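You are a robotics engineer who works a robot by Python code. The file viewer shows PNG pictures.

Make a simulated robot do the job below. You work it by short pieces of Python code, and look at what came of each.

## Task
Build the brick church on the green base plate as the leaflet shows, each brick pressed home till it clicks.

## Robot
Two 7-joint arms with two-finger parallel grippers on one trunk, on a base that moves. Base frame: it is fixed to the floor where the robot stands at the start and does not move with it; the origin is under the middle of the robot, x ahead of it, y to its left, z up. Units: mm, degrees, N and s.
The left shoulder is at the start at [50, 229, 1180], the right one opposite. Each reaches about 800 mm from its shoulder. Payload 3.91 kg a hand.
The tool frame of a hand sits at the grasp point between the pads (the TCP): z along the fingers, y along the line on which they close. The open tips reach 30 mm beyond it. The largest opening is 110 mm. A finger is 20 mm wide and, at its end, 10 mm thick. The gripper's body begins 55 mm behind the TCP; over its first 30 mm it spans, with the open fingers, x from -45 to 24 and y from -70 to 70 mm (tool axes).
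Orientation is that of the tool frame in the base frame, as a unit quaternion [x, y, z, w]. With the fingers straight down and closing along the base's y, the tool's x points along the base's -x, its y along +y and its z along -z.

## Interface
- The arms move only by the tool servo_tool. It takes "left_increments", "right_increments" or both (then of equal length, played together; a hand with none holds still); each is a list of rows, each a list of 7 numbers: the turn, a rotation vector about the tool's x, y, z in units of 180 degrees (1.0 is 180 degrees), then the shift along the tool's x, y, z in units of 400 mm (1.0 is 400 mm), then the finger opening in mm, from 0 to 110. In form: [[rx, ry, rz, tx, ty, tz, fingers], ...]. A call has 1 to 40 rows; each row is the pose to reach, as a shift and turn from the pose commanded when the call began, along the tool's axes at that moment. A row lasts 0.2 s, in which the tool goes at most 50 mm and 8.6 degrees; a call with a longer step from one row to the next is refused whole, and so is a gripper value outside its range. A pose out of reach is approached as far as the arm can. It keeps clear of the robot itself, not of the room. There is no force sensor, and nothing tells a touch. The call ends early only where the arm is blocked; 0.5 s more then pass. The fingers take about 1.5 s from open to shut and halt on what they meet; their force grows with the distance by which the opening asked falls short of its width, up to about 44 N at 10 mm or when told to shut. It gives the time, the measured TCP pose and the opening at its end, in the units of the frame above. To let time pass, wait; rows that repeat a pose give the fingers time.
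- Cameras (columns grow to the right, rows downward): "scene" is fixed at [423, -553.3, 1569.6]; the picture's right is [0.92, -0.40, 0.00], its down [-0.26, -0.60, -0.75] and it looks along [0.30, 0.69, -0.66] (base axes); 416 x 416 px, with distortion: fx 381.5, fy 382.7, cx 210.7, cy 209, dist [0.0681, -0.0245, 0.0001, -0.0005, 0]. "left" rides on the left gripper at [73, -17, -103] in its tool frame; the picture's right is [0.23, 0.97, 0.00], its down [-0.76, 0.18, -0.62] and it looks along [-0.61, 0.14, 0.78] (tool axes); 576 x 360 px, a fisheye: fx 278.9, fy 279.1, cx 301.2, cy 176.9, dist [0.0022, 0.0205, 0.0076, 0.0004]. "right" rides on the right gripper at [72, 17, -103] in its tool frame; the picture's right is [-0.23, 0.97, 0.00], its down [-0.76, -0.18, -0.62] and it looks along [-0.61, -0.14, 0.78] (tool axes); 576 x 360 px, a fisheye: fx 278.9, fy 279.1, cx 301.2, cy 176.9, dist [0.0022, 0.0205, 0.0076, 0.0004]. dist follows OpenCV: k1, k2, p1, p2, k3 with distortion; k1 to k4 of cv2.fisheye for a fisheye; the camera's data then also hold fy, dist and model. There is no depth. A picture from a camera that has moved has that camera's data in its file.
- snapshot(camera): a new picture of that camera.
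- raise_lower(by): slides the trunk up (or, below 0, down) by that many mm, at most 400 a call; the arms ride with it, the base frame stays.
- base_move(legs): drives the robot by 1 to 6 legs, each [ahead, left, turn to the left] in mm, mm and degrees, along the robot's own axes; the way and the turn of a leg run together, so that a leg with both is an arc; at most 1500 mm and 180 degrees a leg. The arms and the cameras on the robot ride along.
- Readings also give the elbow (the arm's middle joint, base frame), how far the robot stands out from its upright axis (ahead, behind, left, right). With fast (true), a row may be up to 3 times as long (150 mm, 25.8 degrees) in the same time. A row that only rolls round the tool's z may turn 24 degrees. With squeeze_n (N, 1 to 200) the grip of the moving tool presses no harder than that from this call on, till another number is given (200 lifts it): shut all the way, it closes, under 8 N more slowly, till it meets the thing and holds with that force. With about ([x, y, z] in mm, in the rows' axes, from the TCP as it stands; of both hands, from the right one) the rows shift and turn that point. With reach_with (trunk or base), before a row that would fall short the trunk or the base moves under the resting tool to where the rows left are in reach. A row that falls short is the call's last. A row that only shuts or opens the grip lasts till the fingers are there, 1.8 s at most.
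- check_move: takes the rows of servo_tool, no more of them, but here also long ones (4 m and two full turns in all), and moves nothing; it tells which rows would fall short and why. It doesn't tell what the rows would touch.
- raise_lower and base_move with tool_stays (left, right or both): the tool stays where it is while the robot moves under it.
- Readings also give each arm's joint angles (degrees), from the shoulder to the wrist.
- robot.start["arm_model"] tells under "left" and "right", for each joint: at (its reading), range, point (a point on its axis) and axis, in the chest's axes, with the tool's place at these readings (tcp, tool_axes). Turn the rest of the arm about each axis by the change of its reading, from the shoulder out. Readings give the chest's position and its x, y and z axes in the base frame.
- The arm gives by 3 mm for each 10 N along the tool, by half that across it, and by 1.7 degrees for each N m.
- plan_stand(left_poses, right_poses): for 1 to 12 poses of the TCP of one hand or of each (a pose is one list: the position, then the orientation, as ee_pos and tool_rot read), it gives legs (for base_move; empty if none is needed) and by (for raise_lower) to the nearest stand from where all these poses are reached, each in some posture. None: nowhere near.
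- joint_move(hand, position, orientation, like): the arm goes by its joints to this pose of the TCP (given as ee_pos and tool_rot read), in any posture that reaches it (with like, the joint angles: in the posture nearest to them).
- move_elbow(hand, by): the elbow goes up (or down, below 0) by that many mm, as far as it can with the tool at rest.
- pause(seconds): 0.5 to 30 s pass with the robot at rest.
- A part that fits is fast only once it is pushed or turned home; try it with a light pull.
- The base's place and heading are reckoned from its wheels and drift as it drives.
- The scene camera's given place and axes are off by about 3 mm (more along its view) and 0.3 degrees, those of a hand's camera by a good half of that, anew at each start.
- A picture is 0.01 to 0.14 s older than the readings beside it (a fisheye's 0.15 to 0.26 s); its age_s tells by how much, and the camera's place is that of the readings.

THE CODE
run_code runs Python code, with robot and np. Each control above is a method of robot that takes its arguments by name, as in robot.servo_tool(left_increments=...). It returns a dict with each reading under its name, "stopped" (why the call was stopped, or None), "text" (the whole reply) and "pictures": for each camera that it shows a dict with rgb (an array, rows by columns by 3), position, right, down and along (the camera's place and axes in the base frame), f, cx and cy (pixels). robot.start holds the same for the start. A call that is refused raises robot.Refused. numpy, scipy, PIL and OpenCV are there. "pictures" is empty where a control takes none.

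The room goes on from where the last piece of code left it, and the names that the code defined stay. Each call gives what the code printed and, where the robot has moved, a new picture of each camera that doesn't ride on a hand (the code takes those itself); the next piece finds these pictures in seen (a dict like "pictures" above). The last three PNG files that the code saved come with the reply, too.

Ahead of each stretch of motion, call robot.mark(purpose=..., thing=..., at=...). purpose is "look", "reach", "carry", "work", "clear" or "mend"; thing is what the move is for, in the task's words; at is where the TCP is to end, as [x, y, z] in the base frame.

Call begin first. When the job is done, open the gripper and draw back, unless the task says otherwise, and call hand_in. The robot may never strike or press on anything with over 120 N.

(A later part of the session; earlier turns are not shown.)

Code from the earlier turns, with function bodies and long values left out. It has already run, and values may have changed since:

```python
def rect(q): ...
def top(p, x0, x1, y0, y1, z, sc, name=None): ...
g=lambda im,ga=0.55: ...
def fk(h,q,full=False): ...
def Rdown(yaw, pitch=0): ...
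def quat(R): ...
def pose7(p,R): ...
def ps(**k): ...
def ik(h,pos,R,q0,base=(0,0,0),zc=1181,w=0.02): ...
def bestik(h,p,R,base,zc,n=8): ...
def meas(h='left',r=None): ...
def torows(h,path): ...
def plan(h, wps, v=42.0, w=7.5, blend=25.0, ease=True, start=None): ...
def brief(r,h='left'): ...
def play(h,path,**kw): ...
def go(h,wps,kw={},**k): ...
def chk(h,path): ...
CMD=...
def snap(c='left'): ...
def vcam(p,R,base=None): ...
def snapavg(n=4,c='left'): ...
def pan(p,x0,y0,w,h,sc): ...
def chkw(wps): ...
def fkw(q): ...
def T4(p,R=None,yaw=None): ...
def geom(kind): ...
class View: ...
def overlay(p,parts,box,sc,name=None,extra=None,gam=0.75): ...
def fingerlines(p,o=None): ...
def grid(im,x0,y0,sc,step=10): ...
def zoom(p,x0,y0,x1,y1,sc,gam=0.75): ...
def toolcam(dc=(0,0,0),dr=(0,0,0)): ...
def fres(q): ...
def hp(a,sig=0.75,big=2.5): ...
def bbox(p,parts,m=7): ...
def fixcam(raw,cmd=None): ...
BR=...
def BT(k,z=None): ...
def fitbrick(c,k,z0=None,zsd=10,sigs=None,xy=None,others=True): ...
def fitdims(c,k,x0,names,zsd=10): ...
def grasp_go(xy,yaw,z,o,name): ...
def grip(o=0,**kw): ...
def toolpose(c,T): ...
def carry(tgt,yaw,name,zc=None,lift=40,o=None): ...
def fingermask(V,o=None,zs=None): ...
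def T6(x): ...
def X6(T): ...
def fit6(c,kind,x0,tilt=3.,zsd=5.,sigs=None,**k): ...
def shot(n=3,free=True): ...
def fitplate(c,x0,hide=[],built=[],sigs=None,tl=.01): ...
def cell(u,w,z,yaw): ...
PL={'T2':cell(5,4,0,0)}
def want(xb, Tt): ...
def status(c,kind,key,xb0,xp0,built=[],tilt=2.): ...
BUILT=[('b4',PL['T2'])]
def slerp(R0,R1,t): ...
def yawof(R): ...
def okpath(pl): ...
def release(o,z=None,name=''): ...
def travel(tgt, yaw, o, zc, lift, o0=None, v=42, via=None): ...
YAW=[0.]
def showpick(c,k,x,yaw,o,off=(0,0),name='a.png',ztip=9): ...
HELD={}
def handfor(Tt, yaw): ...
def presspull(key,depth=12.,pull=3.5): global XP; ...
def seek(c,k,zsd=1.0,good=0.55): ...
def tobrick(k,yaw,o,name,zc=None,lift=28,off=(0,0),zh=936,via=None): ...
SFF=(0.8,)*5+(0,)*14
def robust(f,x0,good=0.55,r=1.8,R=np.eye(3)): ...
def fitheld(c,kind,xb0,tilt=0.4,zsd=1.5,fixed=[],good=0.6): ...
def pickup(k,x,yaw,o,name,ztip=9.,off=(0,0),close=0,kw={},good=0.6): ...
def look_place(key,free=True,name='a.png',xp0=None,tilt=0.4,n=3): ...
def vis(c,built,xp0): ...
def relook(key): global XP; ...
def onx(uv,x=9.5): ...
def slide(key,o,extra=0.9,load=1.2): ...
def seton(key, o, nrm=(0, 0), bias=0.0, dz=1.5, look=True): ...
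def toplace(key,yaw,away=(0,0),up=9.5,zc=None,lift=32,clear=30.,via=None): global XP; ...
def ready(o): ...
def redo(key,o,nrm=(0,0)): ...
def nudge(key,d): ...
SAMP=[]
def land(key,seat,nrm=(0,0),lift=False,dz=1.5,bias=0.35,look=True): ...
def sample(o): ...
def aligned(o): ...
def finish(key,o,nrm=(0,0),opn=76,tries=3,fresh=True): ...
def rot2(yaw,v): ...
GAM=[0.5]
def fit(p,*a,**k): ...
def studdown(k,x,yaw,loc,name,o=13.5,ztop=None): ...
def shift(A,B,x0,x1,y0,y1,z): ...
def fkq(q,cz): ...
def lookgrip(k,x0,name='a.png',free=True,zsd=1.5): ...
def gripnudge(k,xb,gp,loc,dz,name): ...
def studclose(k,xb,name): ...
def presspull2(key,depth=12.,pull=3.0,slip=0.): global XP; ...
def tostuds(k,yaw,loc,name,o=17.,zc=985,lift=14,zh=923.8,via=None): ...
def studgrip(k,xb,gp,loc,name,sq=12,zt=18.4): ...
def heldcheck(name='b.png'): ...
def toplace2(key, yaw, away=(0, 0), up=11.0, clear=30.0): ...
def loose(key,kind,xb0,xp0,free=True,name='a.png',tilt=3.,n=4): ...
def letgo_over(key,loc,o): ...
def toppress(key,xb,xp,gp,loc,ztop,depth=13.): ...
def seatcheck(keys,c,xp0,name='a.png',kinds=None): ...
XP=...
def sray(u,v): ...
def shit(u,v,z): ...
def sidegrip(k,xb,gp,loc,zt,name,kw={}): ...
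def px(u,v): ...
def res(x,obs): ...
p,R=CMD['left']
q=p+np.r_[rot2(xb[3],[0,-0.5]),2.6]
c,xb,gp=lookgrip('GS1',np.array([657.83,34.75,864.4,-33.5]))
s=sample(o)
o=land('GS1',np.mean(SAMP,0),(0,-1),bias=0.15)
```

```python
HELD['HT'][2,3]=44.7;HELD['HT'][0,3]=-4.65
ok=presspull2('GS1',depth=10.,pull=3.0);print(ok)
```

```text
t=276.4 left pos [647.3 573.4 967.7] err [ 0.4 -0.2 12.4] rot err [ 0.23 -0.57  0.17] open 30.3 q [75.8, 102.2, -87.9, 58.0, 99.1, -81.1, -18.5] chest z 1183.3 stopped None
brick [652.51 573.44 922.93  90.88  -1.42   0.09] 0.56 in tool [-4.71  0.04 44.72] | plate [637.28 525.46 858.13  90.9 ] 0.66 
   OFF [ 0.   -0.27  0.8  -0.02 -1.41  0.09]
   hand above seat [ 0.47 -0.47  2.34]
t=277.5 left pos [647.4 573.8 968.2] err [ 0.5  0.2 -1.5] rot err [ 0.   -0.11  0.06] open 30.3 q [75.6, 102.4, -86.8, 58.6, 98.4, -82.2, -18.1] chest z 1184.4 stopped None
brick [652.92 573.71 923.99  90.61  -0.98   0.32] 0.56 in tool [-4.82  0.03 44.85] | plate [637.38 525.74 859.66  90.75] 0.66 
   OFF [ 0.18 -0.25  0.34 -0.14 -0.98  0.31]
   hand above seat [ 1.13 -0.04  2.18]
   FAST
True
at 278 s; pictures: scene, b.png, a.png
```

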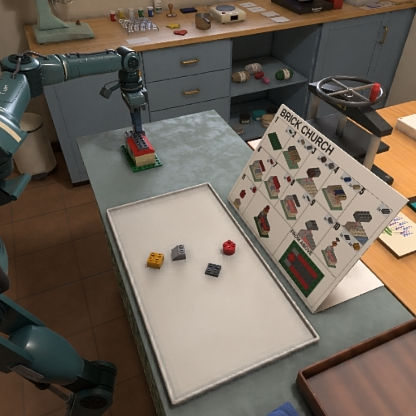

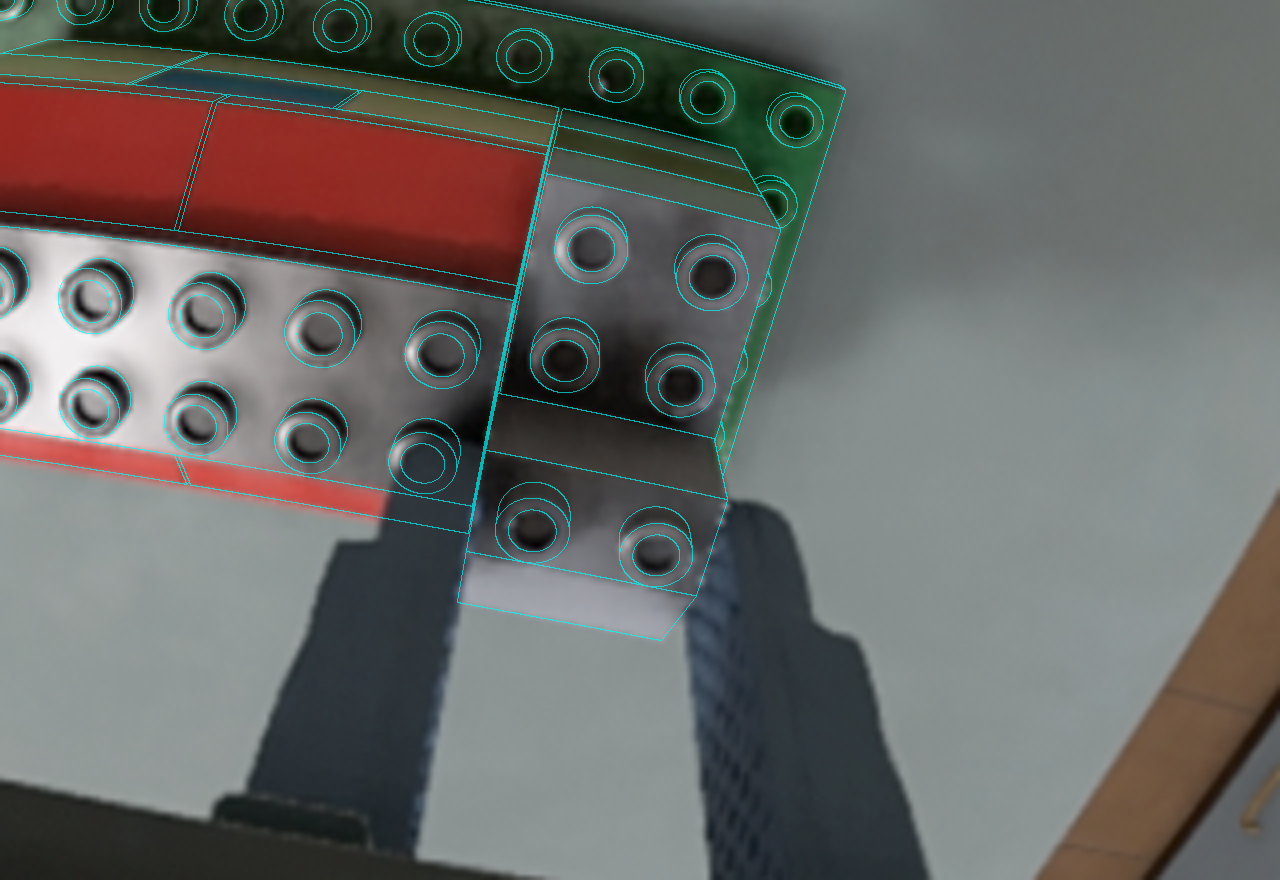

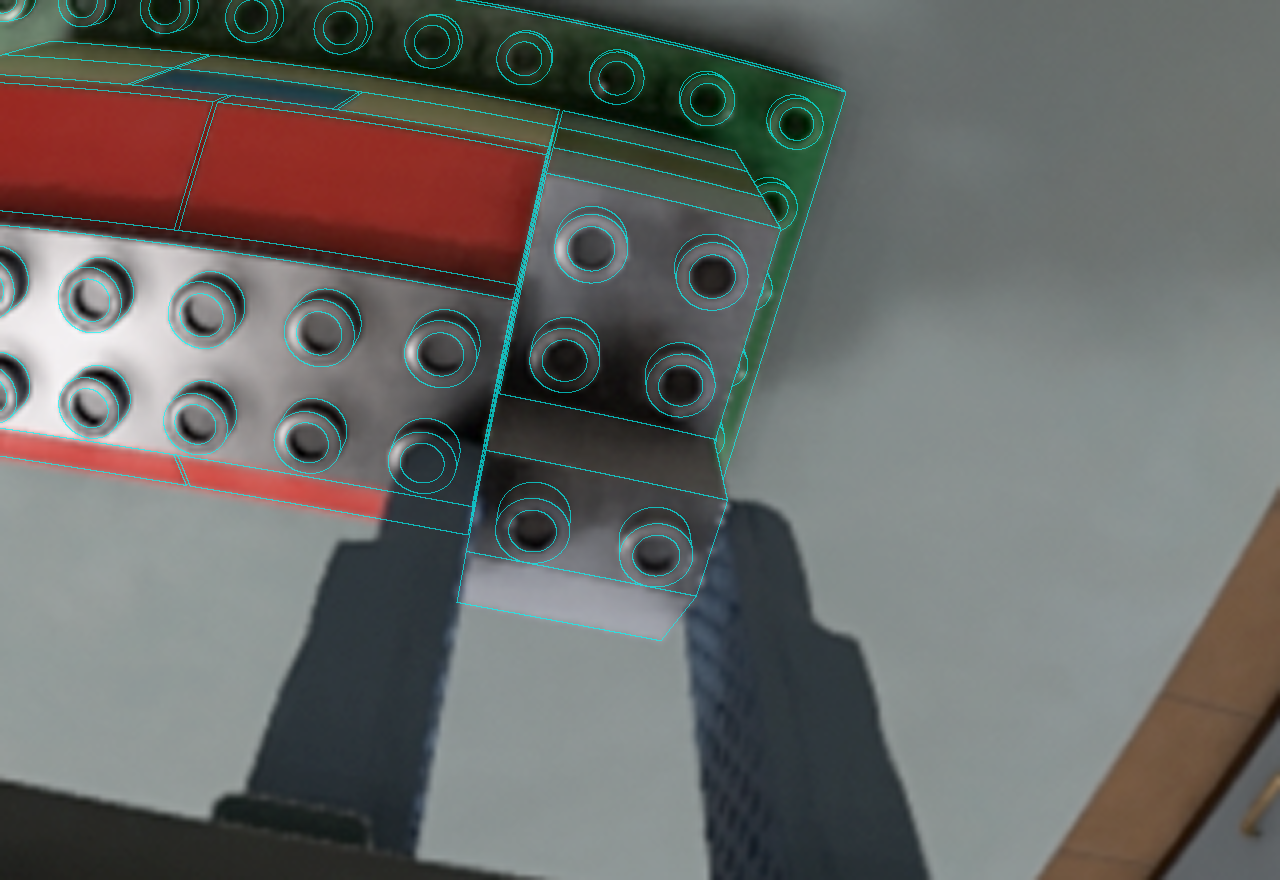

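```python
release(44,HELD['seat'][2]+0.6,HELD['name'])
YAW[0]=yawof(CMD['left'][1])
out=tostuds('GS2',-14.2,(0,4),'grey 2x2 slope (front)',o=44.,lift=20,zh=922.)
if out: c,xb,gp=out
print(XP)
```

```text
t=278.2 left pos [646.7 573.1 967. ] err [-0.2 -0.5 -0.3] rot err [ 0.12 -0.23  0.06] open 44.5 q [75.5, 102.5, -87.2, 58.9, 98.6, -81.7, -17.9] chest z 1184.6 stopped None
t=282.5 left pos [605.6  57.6 922.4] err [2.7 0.9 0.4] rot err [-0.09  0.24  0.19] open 44.5 q [73.3, 65.0, -84.6, 118.2, 79.4, -84.7, 64.6] chest z 1184.8 stopped None
brick [ 599.14   57.59  861.5  -103.2     0.19   -0.6 ] 0.7 tips in brick [ 0.44  3.92 28.48] fk [605.2  56.7 922.5]
[636.24389446 525.78495591 856.1819235   90.75169815   0.           0.        ]
at 283 s; pictures: scene, a.png
```

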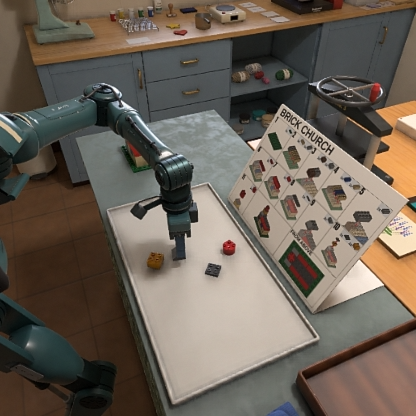

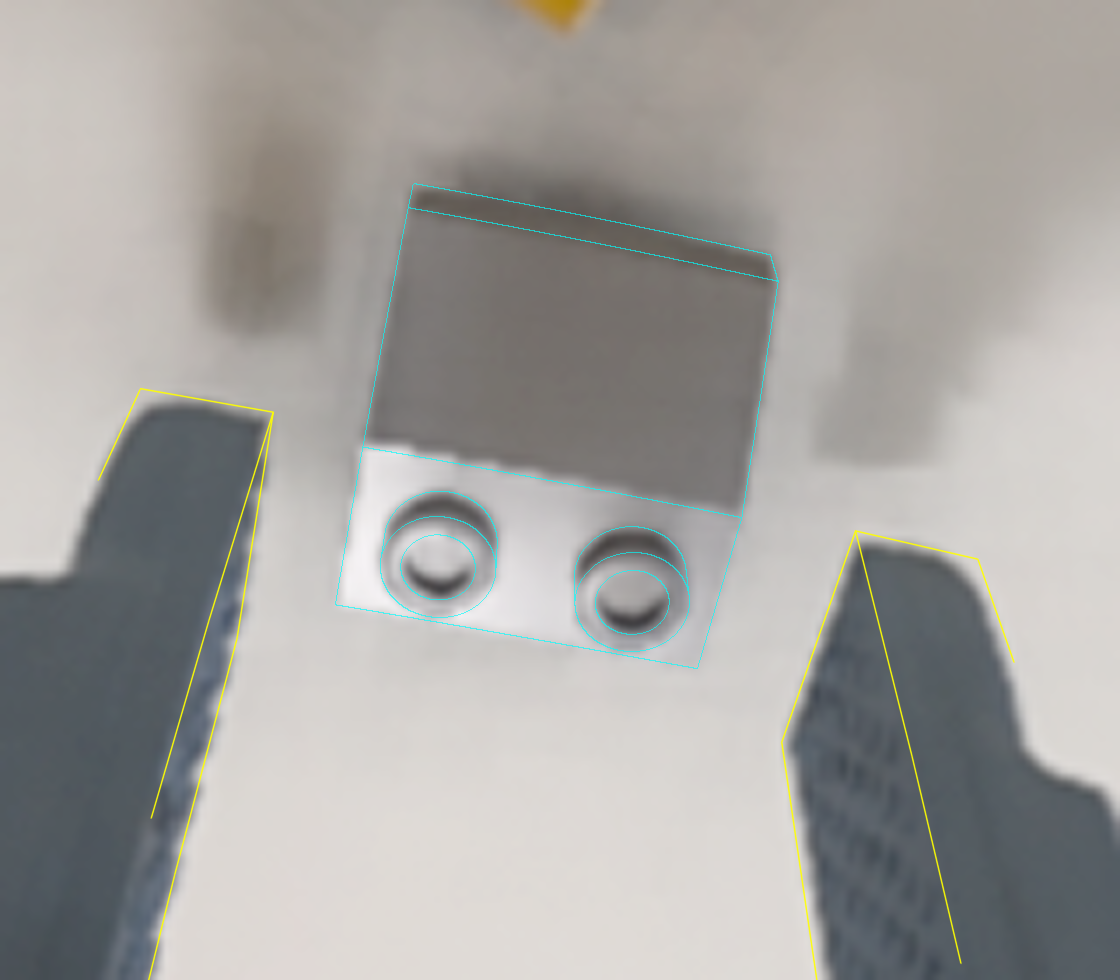

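```python
c,xb,gp=sidegrip('GS2',xb,gp,(0,4),14.4,'grey 2x2 slope (front)')
```

```text
t=284.3 left pos [603.5  57.1 908. ] err [0.4 0.  0.1] rot err [0.03 0.23 0.1 ] open 30.2 q [71.4, 64.7, -85.4, 117.6, 77.5, -82.8, 65.6] chest z 1184.8 stopped None
brick [ 601.1    57.83  863.87 -103.2    -0.07   -0.03] 0.62 tips in brick [ 0.36  2.04 12.05] fk [604.2  57.2 906.6]
[[ 0.002 -1.     0.001  2.019]
 [-1.    -0.002 -0.001  0.376]
 [ 0.001 -0.001 -1.    44.053]
 [ 0.     0.     0.     1.   ]]
at 284 s; pictures: scene, a.png
```

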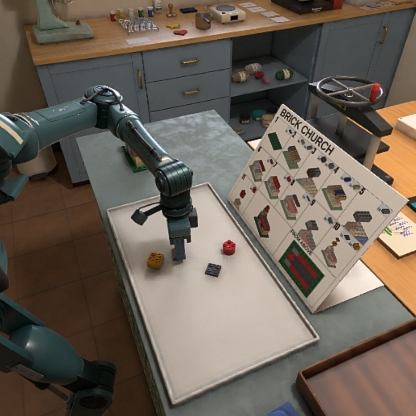

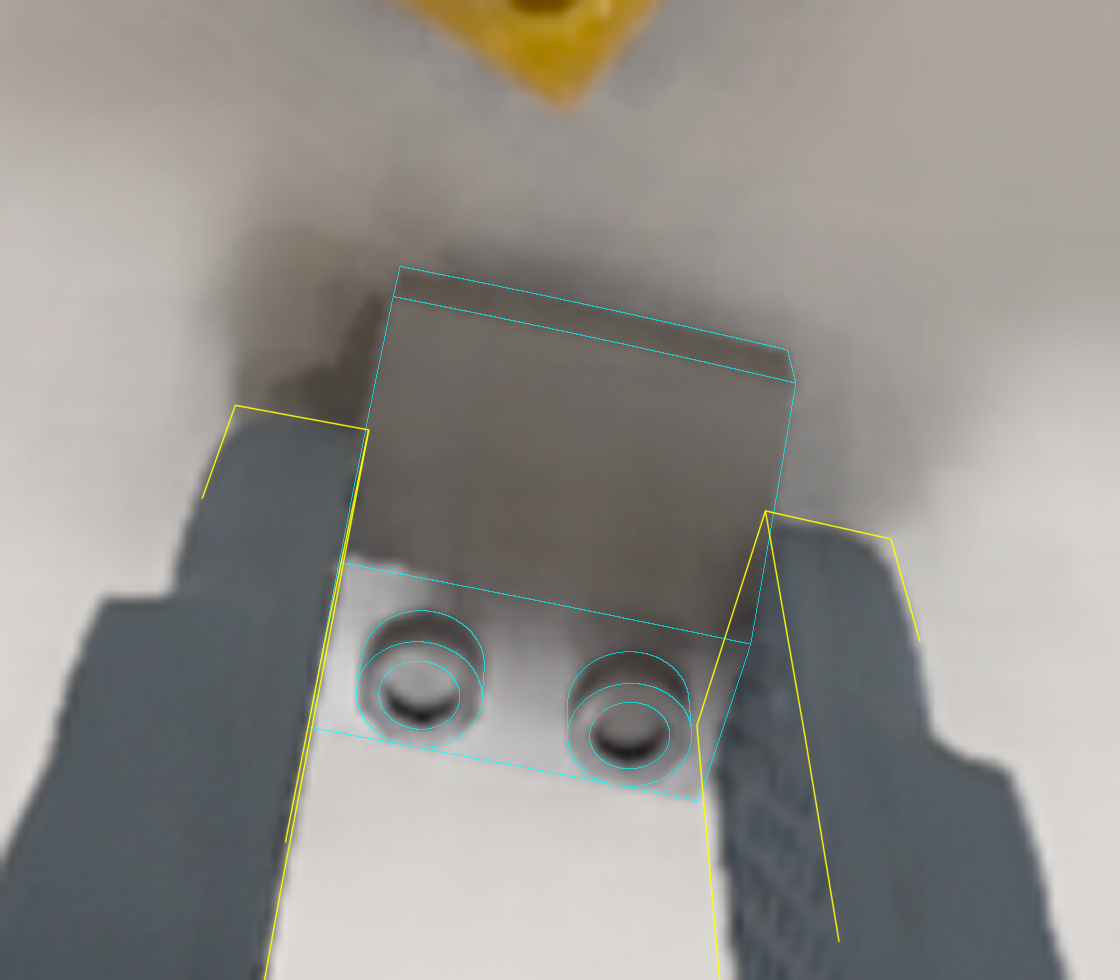

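```python
del BR['GS2']
o=toplace('GS2',0.,away=(-3,1.5),up=9.5,clear=31.,lift=28)
print(HELD['good'])
```

```text
t=288.9 left pos [617.9 574.3 972.6] err [-0.7 -0.4 -2. ] rot err [-0.11 -0.12  0.16] open 30.2 q [79.0, 108.5, -88.9, 66.1, 97.1, -82.9, -16.6] chest z 1182.6 stopped None
brick [616.52 574.83 931.15 -88.7    1.12  -0.04] 0.71 in tool [ 2.18  0.29 43.4 ] | plate [637.81 526.9  857.6   91.03] 0.68 
   OFF [-4.42  0.22  9.56  0.27  1.11 -0.03]
True
at 289 s; pictures: scene, a.png
```

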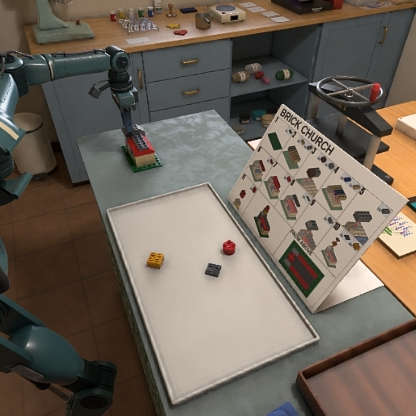

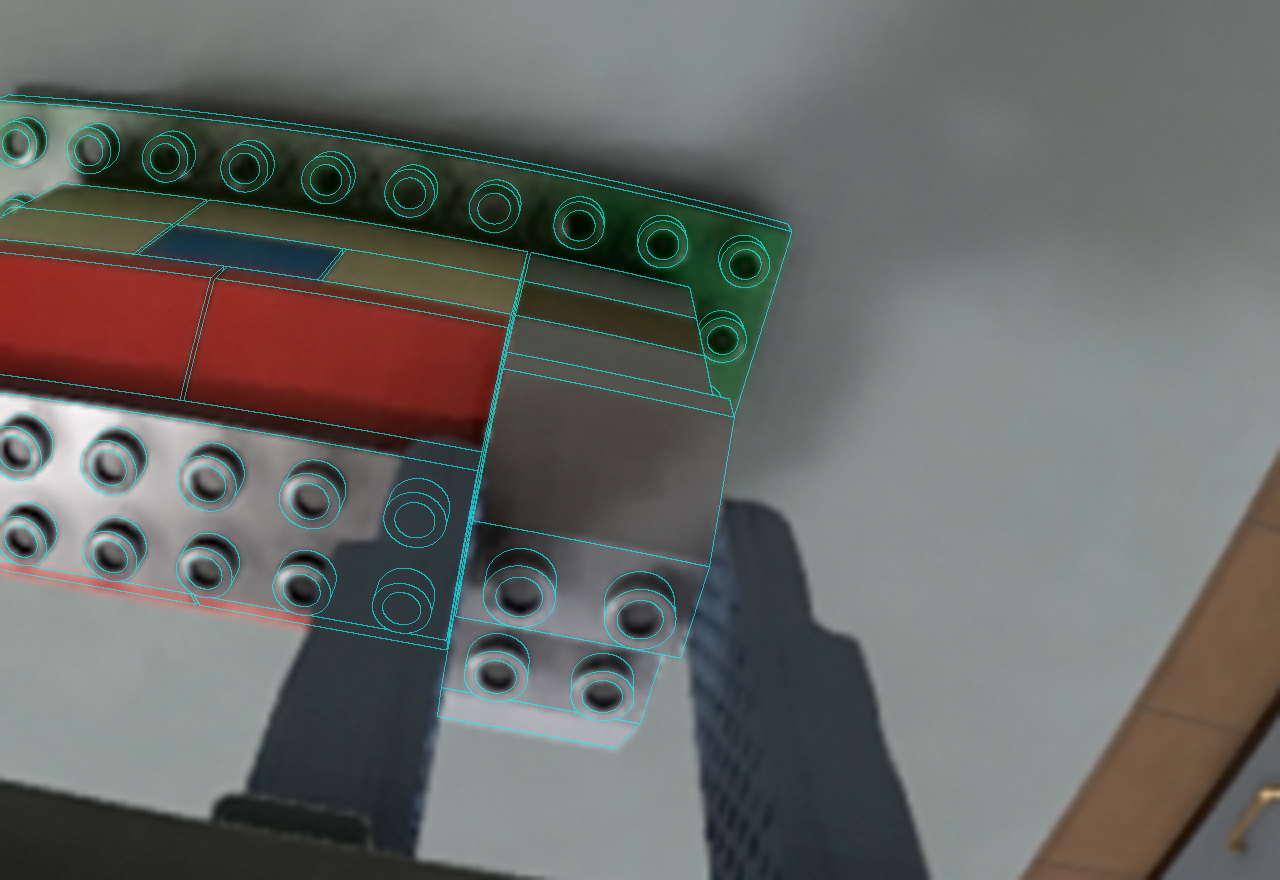

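```python
SAMP.clear();s=sample(o);s[2]+=0.5*(857.0-XP[2])
o=land('GS2',np.mean(SAMP,0),(1,-0.5),bias=0.35);print(aligned(o),HELD['good'])
```

```text
t=290.1 left pos [623.4 574.1 967.7] err [-0.  -0.2  1.5] rot err [-0.11 -0.23 -0.15] open 30.2 q [78.9, 107.3, -89.8, 64.7, 97.6, -81.9, -17.3] chest z 1182.7 stopped None
brick [621.45 574.41 925.02 -88.9    1.42   0.34] 0.74 in tool [ 2.54  0.27 42.76] | plate [638.32 526.41 856.87  90.5 ] 0.68 
   OFF [-0.44  0.14  4.15  0.6   1.41  0.35]
   hand above seat [ 0.43 -0.09  3.1 ]
True True
at 290 s; pictures: scene, a.png
```

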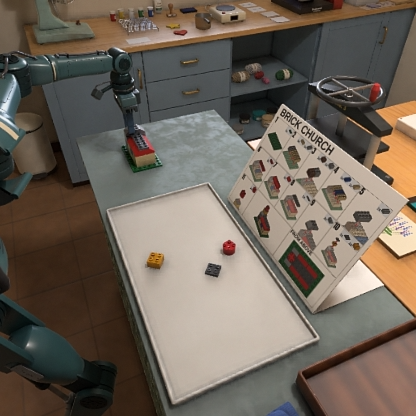

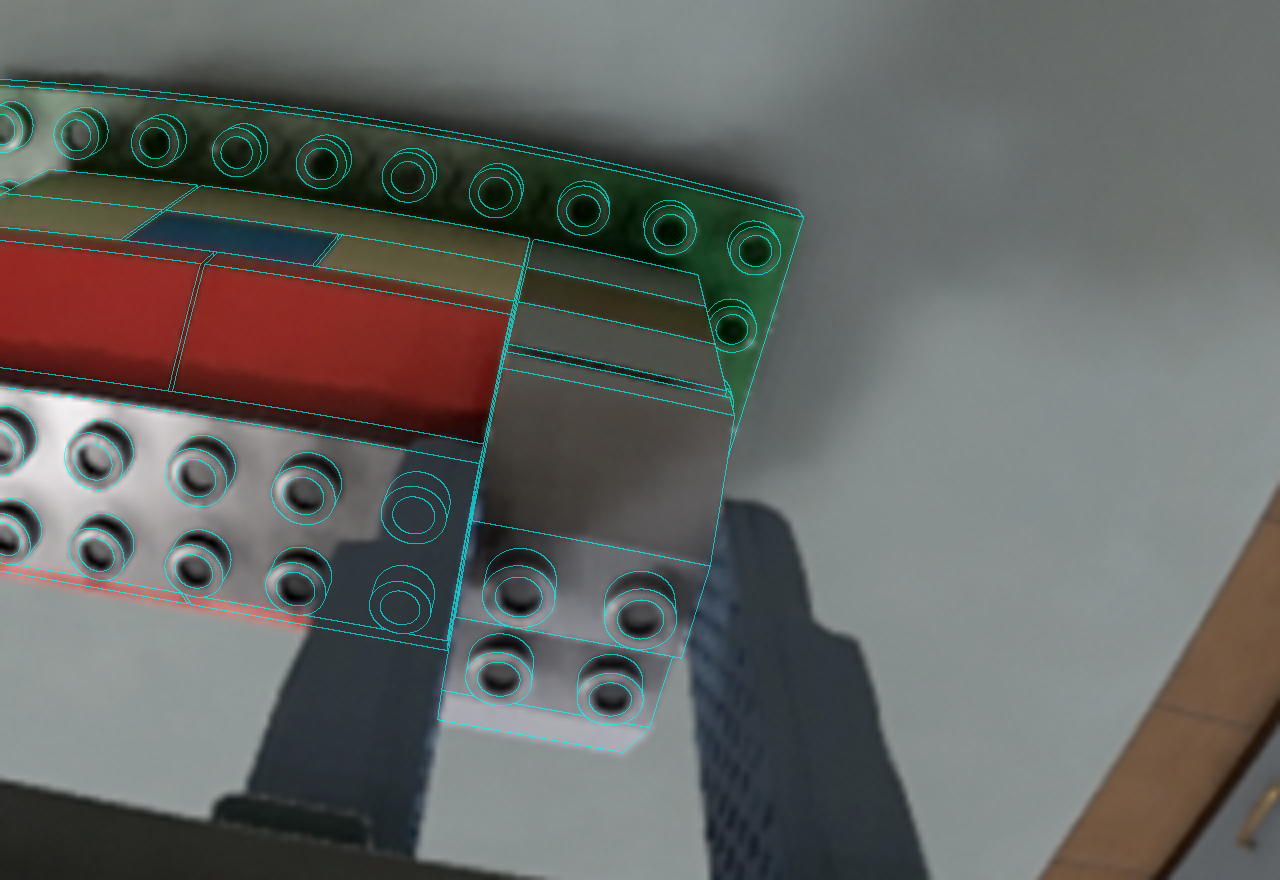

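```python
ok=presspull2('GS2',depth=10.,pull=3.0);print(ok)
```

```text
t=291.4 left pos [623.1 574.8 964.5] err [-0.3  0.5 10.3] rot err [ 0.   -0.57  0.08] open 30.2 q [78.8, 107.1, -90.8, 64.3, 98.3, -80.7, -17.7] chest z 1183.2 stopped None
brick [622.87 575.56 919.62 -88.37   2.39   1.6 ] 0.77 in tool [ 0.95  0.95 44.93] | plate [638.26 526.88 856.97  90.61] 0.67 
   OFF [ 1.13  0.85 -1.34  1.02  2.38  1.6 ]
   hand above seat [0.   0.3  0.39]
   NOT SEATED
False
at 291 s; pictures: scene, b.png
```

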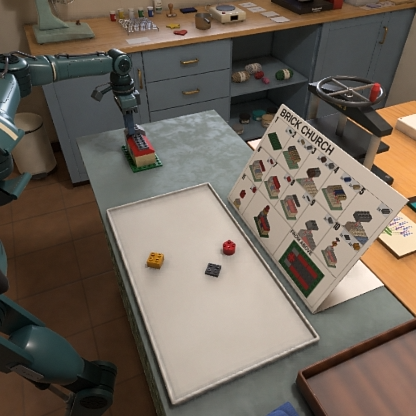

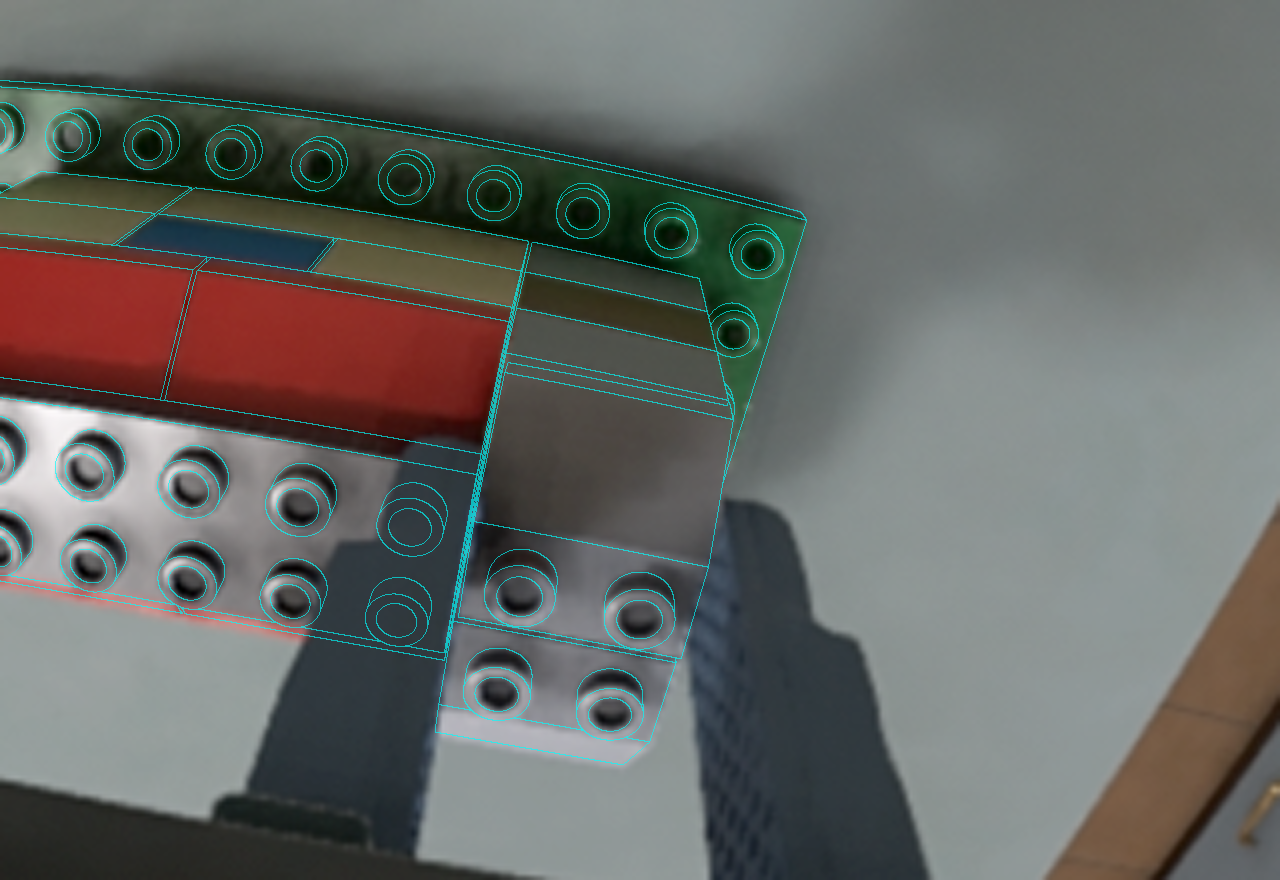

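```python
def heightof(key,kind,c,xp):
    Tp=T6(xp);T0=Tp@PL[key];fx=[(k,Tp@T) for k,T in BUILT if T is not PL[key] and np.linalg.norm(T[:3,3]-PL[key][:3,3])<62]
    x,inf=fit(c,lambda x:[(kind,T0@T6([0,0,x[0],0,x[1],x[2]]))],[0.5,0,0],[.4,1,1],fixed=fx,prior=[5,3,3],sigs=SFF);print('  ',key,'height',x[0].round(2),'tilts',x[1:].round(2),round(inf['expl'],2));return x
def modelfit(c,xp0,hide=[]):
    xp,i2=robust(lambda x,sg:fitplate(c,x,hide,BUILT,sigs=sg),xp0,0.58);print('plate',xp[:4].round(2),round(i2['expl'],2));return xp
c=shot(5,False);xp=modelfit(c,np.array([638.26,526.88,856.97,90.61,0,0]),[('s2',T6([638.26,526.88,856.97,90.61,0,0])@PL['GS2'])]);heightof('GS2','s2',c,xp)
seat,R=HELD['seat'],HELD['R'];seat[2]+=0.3
robot.mark(purpose='work',thing='pull lightly: '+HELD['name'],at=(seat+[0,0,3.5]).round(1).tolist())
go('left',[(seat+[0,0,3.5],R,None,8)])
xp0=xp+np.r_[0,0,2,0,0,0];c=shot(5,False);xp=modelfit(c,xp0,[('s2',T6(xp0)@PL['GS2'])]);heightof('GS2','s2',c,xp);print((c['pm']-seat).round(2))
overlay(c,[(k,T6(xp)@T) for k,T in BUILT]+[('s2',T6(xp)@PL['GS2'])],(220,40,400,200),6,'a.png')
```

```text
plate [638.25 526.9  857.    90.6 ] 0.67
   GS2 height -0.02 tilts [ 1.48 -0.34] 0.75
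t=292.6 left pos [623.5 573.2 966.4] err [ 0.1 -1.1 -1.6] rot err [ 0.    0.   -0.03] open 30.2 q [78.5, 107.2, -89.7, 64.7, 97.7, -81.7, -17.3] chest z 1181.7 stopped None
plate [637.83 525.45 858.92  90.45] 0.68
   GS2 height 0.47 tilts [1.28 0.  ] 0.73
[ 0.24 -1.2   2.1 ]
at 293 s; pictures: scene, a.png
```

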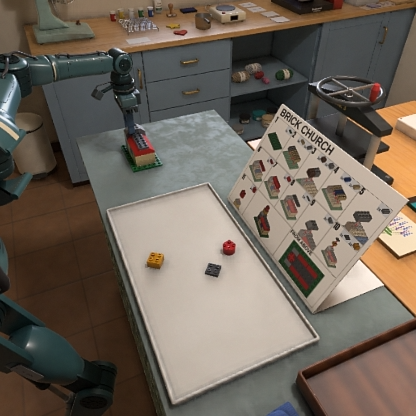

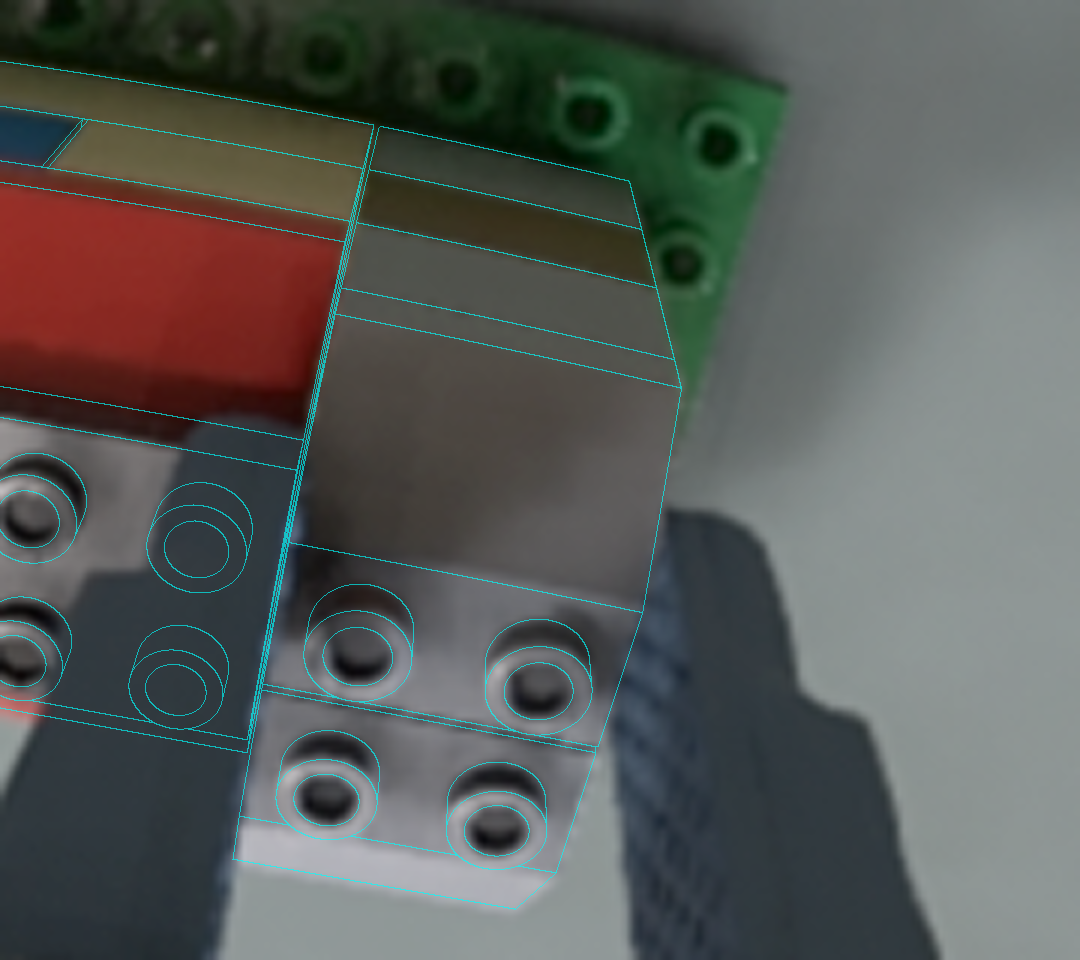

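```python
BUILT.append(('s2',PL['GS2']));XP[:4]=[637.6,526.5,857.,90.5]
release(44,HELD['seat'][2]+0.9,HELD['name'])
c=shot(5,False);xp=seatcheck(['GS2','GS1'],c,np.array([637.9,526.2,857.2,90.5,0,0]),name='c.png')
YAW[0]=yawof(CMD['left'][1])
out=tostuds('OR',-37.4,(0,0),'yellow 2x2 brick',o=44.,lift=22,zh=922.)
if out: c,xb,gp=out
```

```text
t=293.3 left pos [624.1 573.6 964.5] err [ 0.7 -0.7 -0.9] rot err [ 0.   -0.11 -0.03] open 44.3 q [78.5, 107.1, -90.1, 64.6, 97.9, -81.4, -17.3] chest z 1181.8 stopped None
plate [638.28 526.59 857.62  90.64] 0.66
   GS2 height 0.45 tilts [ 1.53 -0.18] sd [0.08 0.16 0.06] 0.78
   GS1 height 0.8 tilts [-1.39 -0.19] sd [0.08 0.14 0.08] 0.83
t=297.6 left pos [542.   55.7 921.6] err [ 0.8 -0.5 -0.4] rot err [0.18 0.18 0.2 ] open 44.3 q [73.2, 66.7, -87.9, 130.6, 76.5, -84.4, 52.5] chest z 1185.7 stopped None
brick [543.24  55.95 862.46 -36.84   0.41  -0.06] 0.71 tips in brick [-1.85 -0.82 27.55] fk [542.2  55.7 920.8]
at 298 s; pictures: scene, c.png, a.png
```

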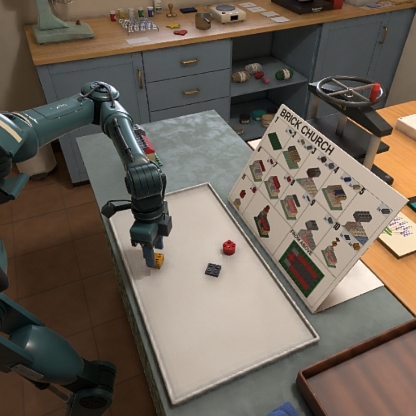

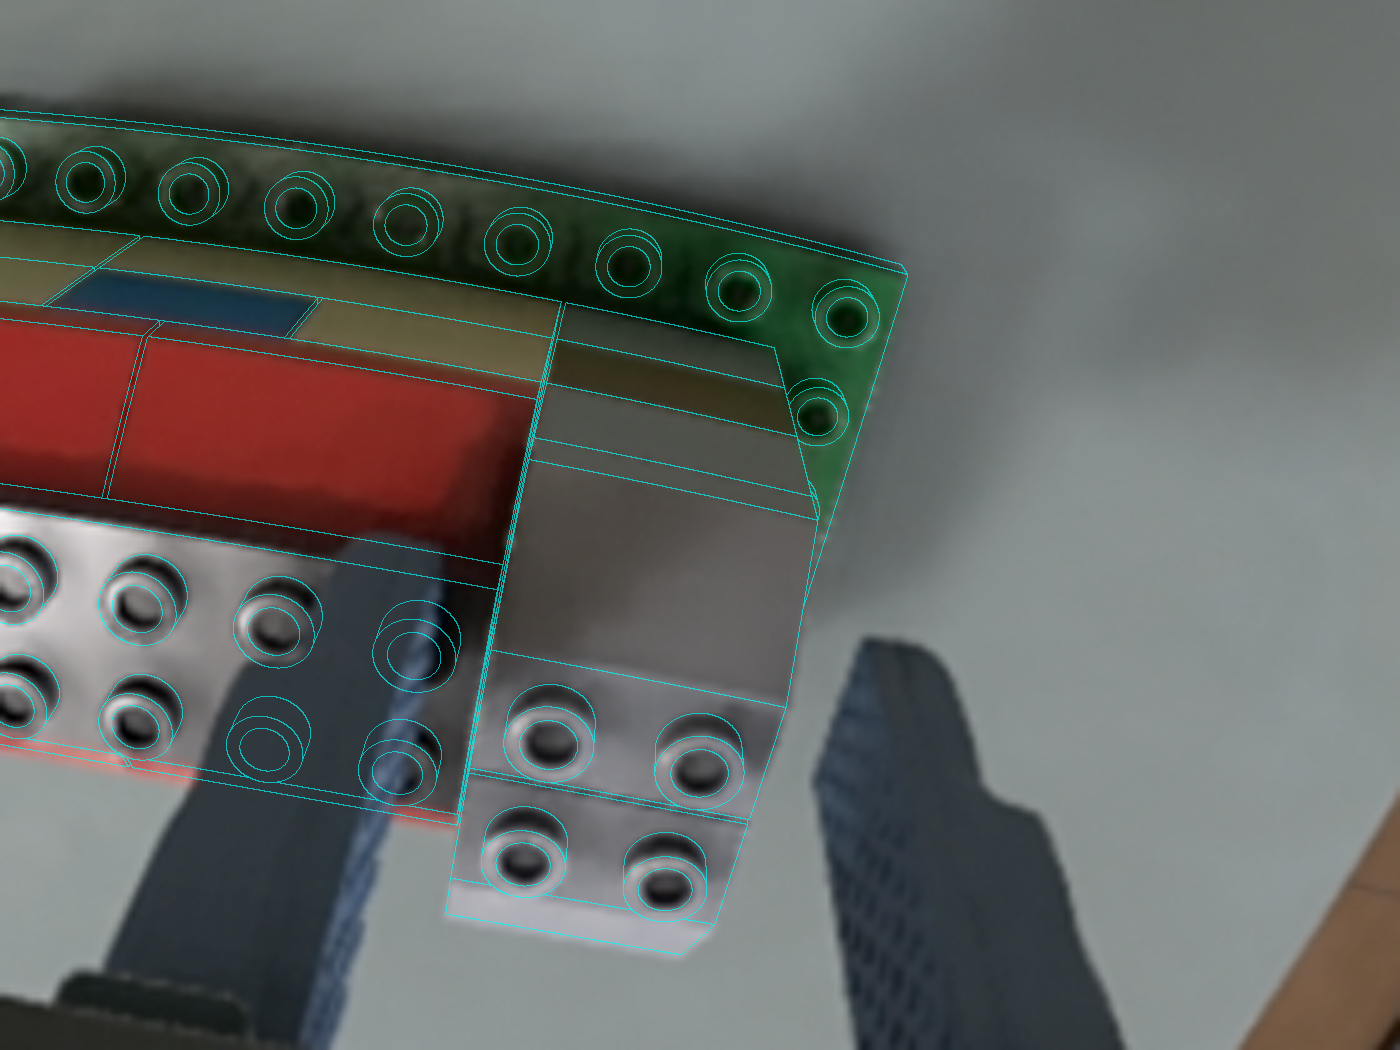

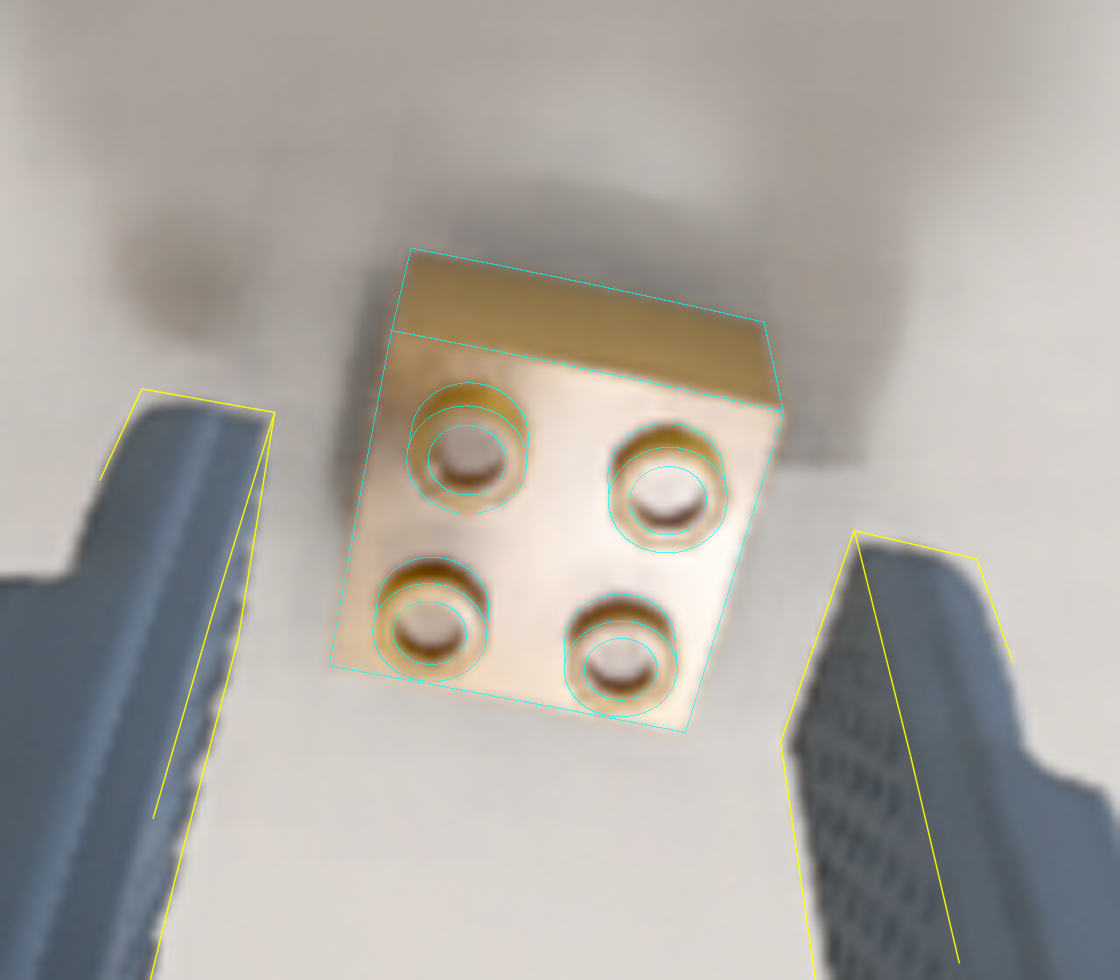

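```python
c,xb,gp=sidegrip('OR',xb,gp,(0,0),10.,'yellow 2x2 brick')
```

```text
t=299.2 left pos [543.5  55.5 904.3] err [ 0.3 -0.2 -0.1] rot err [-0.04 -0.11  0.  ] open 30.5 q [71.0, 66.2, -89.0, 129.3, 73.5, -82.3, 52.7] chest z 1185.7 stopped None
brick [543.17  56.49 863.27 -36.93   0.36  -0.15] 0.47 tips in brick [ 0.58 -0.56  9.18] fk [544.8  55.5 903.4]
[[-1.    -0.002  0.     0.582]
 [-0.002  1.    -0.006  0.617]
 [ 0.    -0.006 -1.    41.175]
 [ 0.     0.     0.     1.   ]]
at 299 s; pictures: scene, a.png
```

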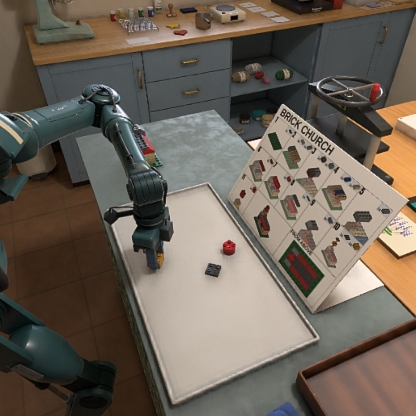

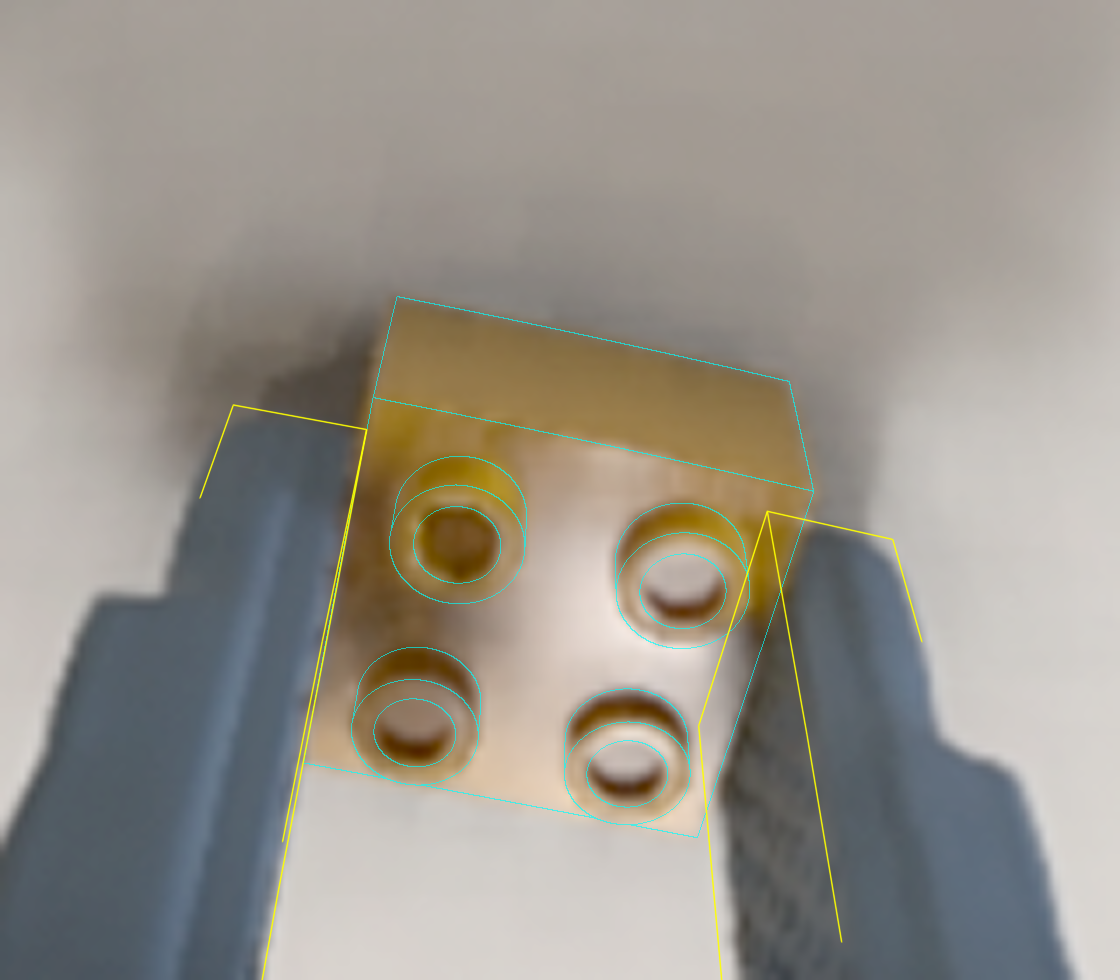

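```python
del BR['OR']
o=toplace('OR',0.,away=(0,0),up=9.5,clear=28.,lift=26)
print(HELD['good'])
```

```text
t=303.5 left pos [636.4 573.9 990.8] err [-1.4  0.  -0.1] rot err [ 0.   -0.11 -0.18] open 30.5 q [80.6, 104.8, -85.1, 61.3, 94.2, -87.5, -17.6] chest z 1181.9 stopped None
brick [636.86 574.15 949.96   0.6    0.2    0.05] 0.59 in tool [ 0.96  0.34 40.91] | plate [638.04 527.02 856.7   90.46] 0.67 
   OFF [-0.77 -0.87 10.07  0.14  0.21  0.05]
True
at 304 s; pictures: scene, a.png
```

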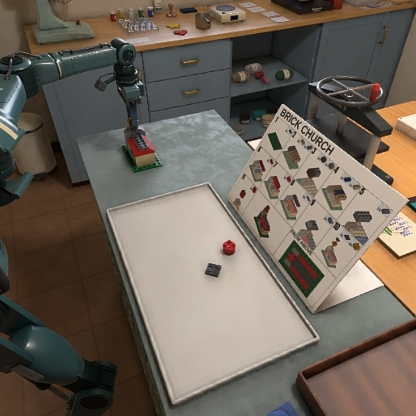

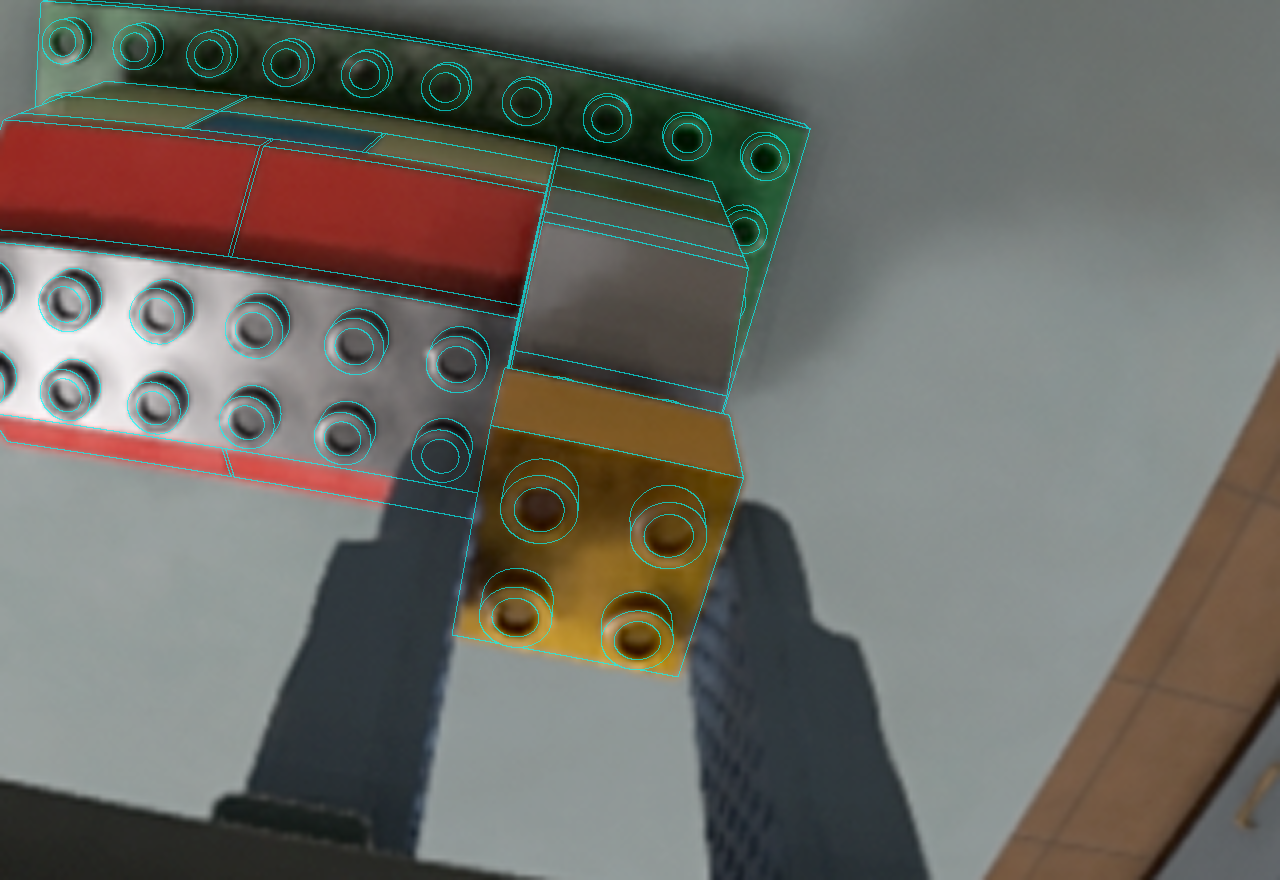

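```python
SAMP.clear();s=sample(o);s[2]+=0.5*(857.0-XP[2])
o=land('OR',np.mean(SAMP,0),(0,0));print(aligned(o),HELD['good'])
```

```text
t=304.9 left pos [638.9 574.2 984.4] err [ 0.4 -0.6  1.9] rot err [ 0.   -0.11 -0.04] open 30.5 q [80.4, 104.4, -86.4, 60.6, 95.0, -86.2, -18.1] chest z 1182.0 stopped None
brick [637.86 574.79 943.63   0.57   0.15  -0.02] 0.59 in tool [ 0.85  0.36 41.12] | plate [638.17 526.64 857.95  90.53] 0.68 
   OFF [ 0.16  0.15  2.47  0.04  0.17 -0.02]
   hand above seat [ 0.06 -0.27  3.79]
True True
at 305 s; pictures: scene, a.png
```

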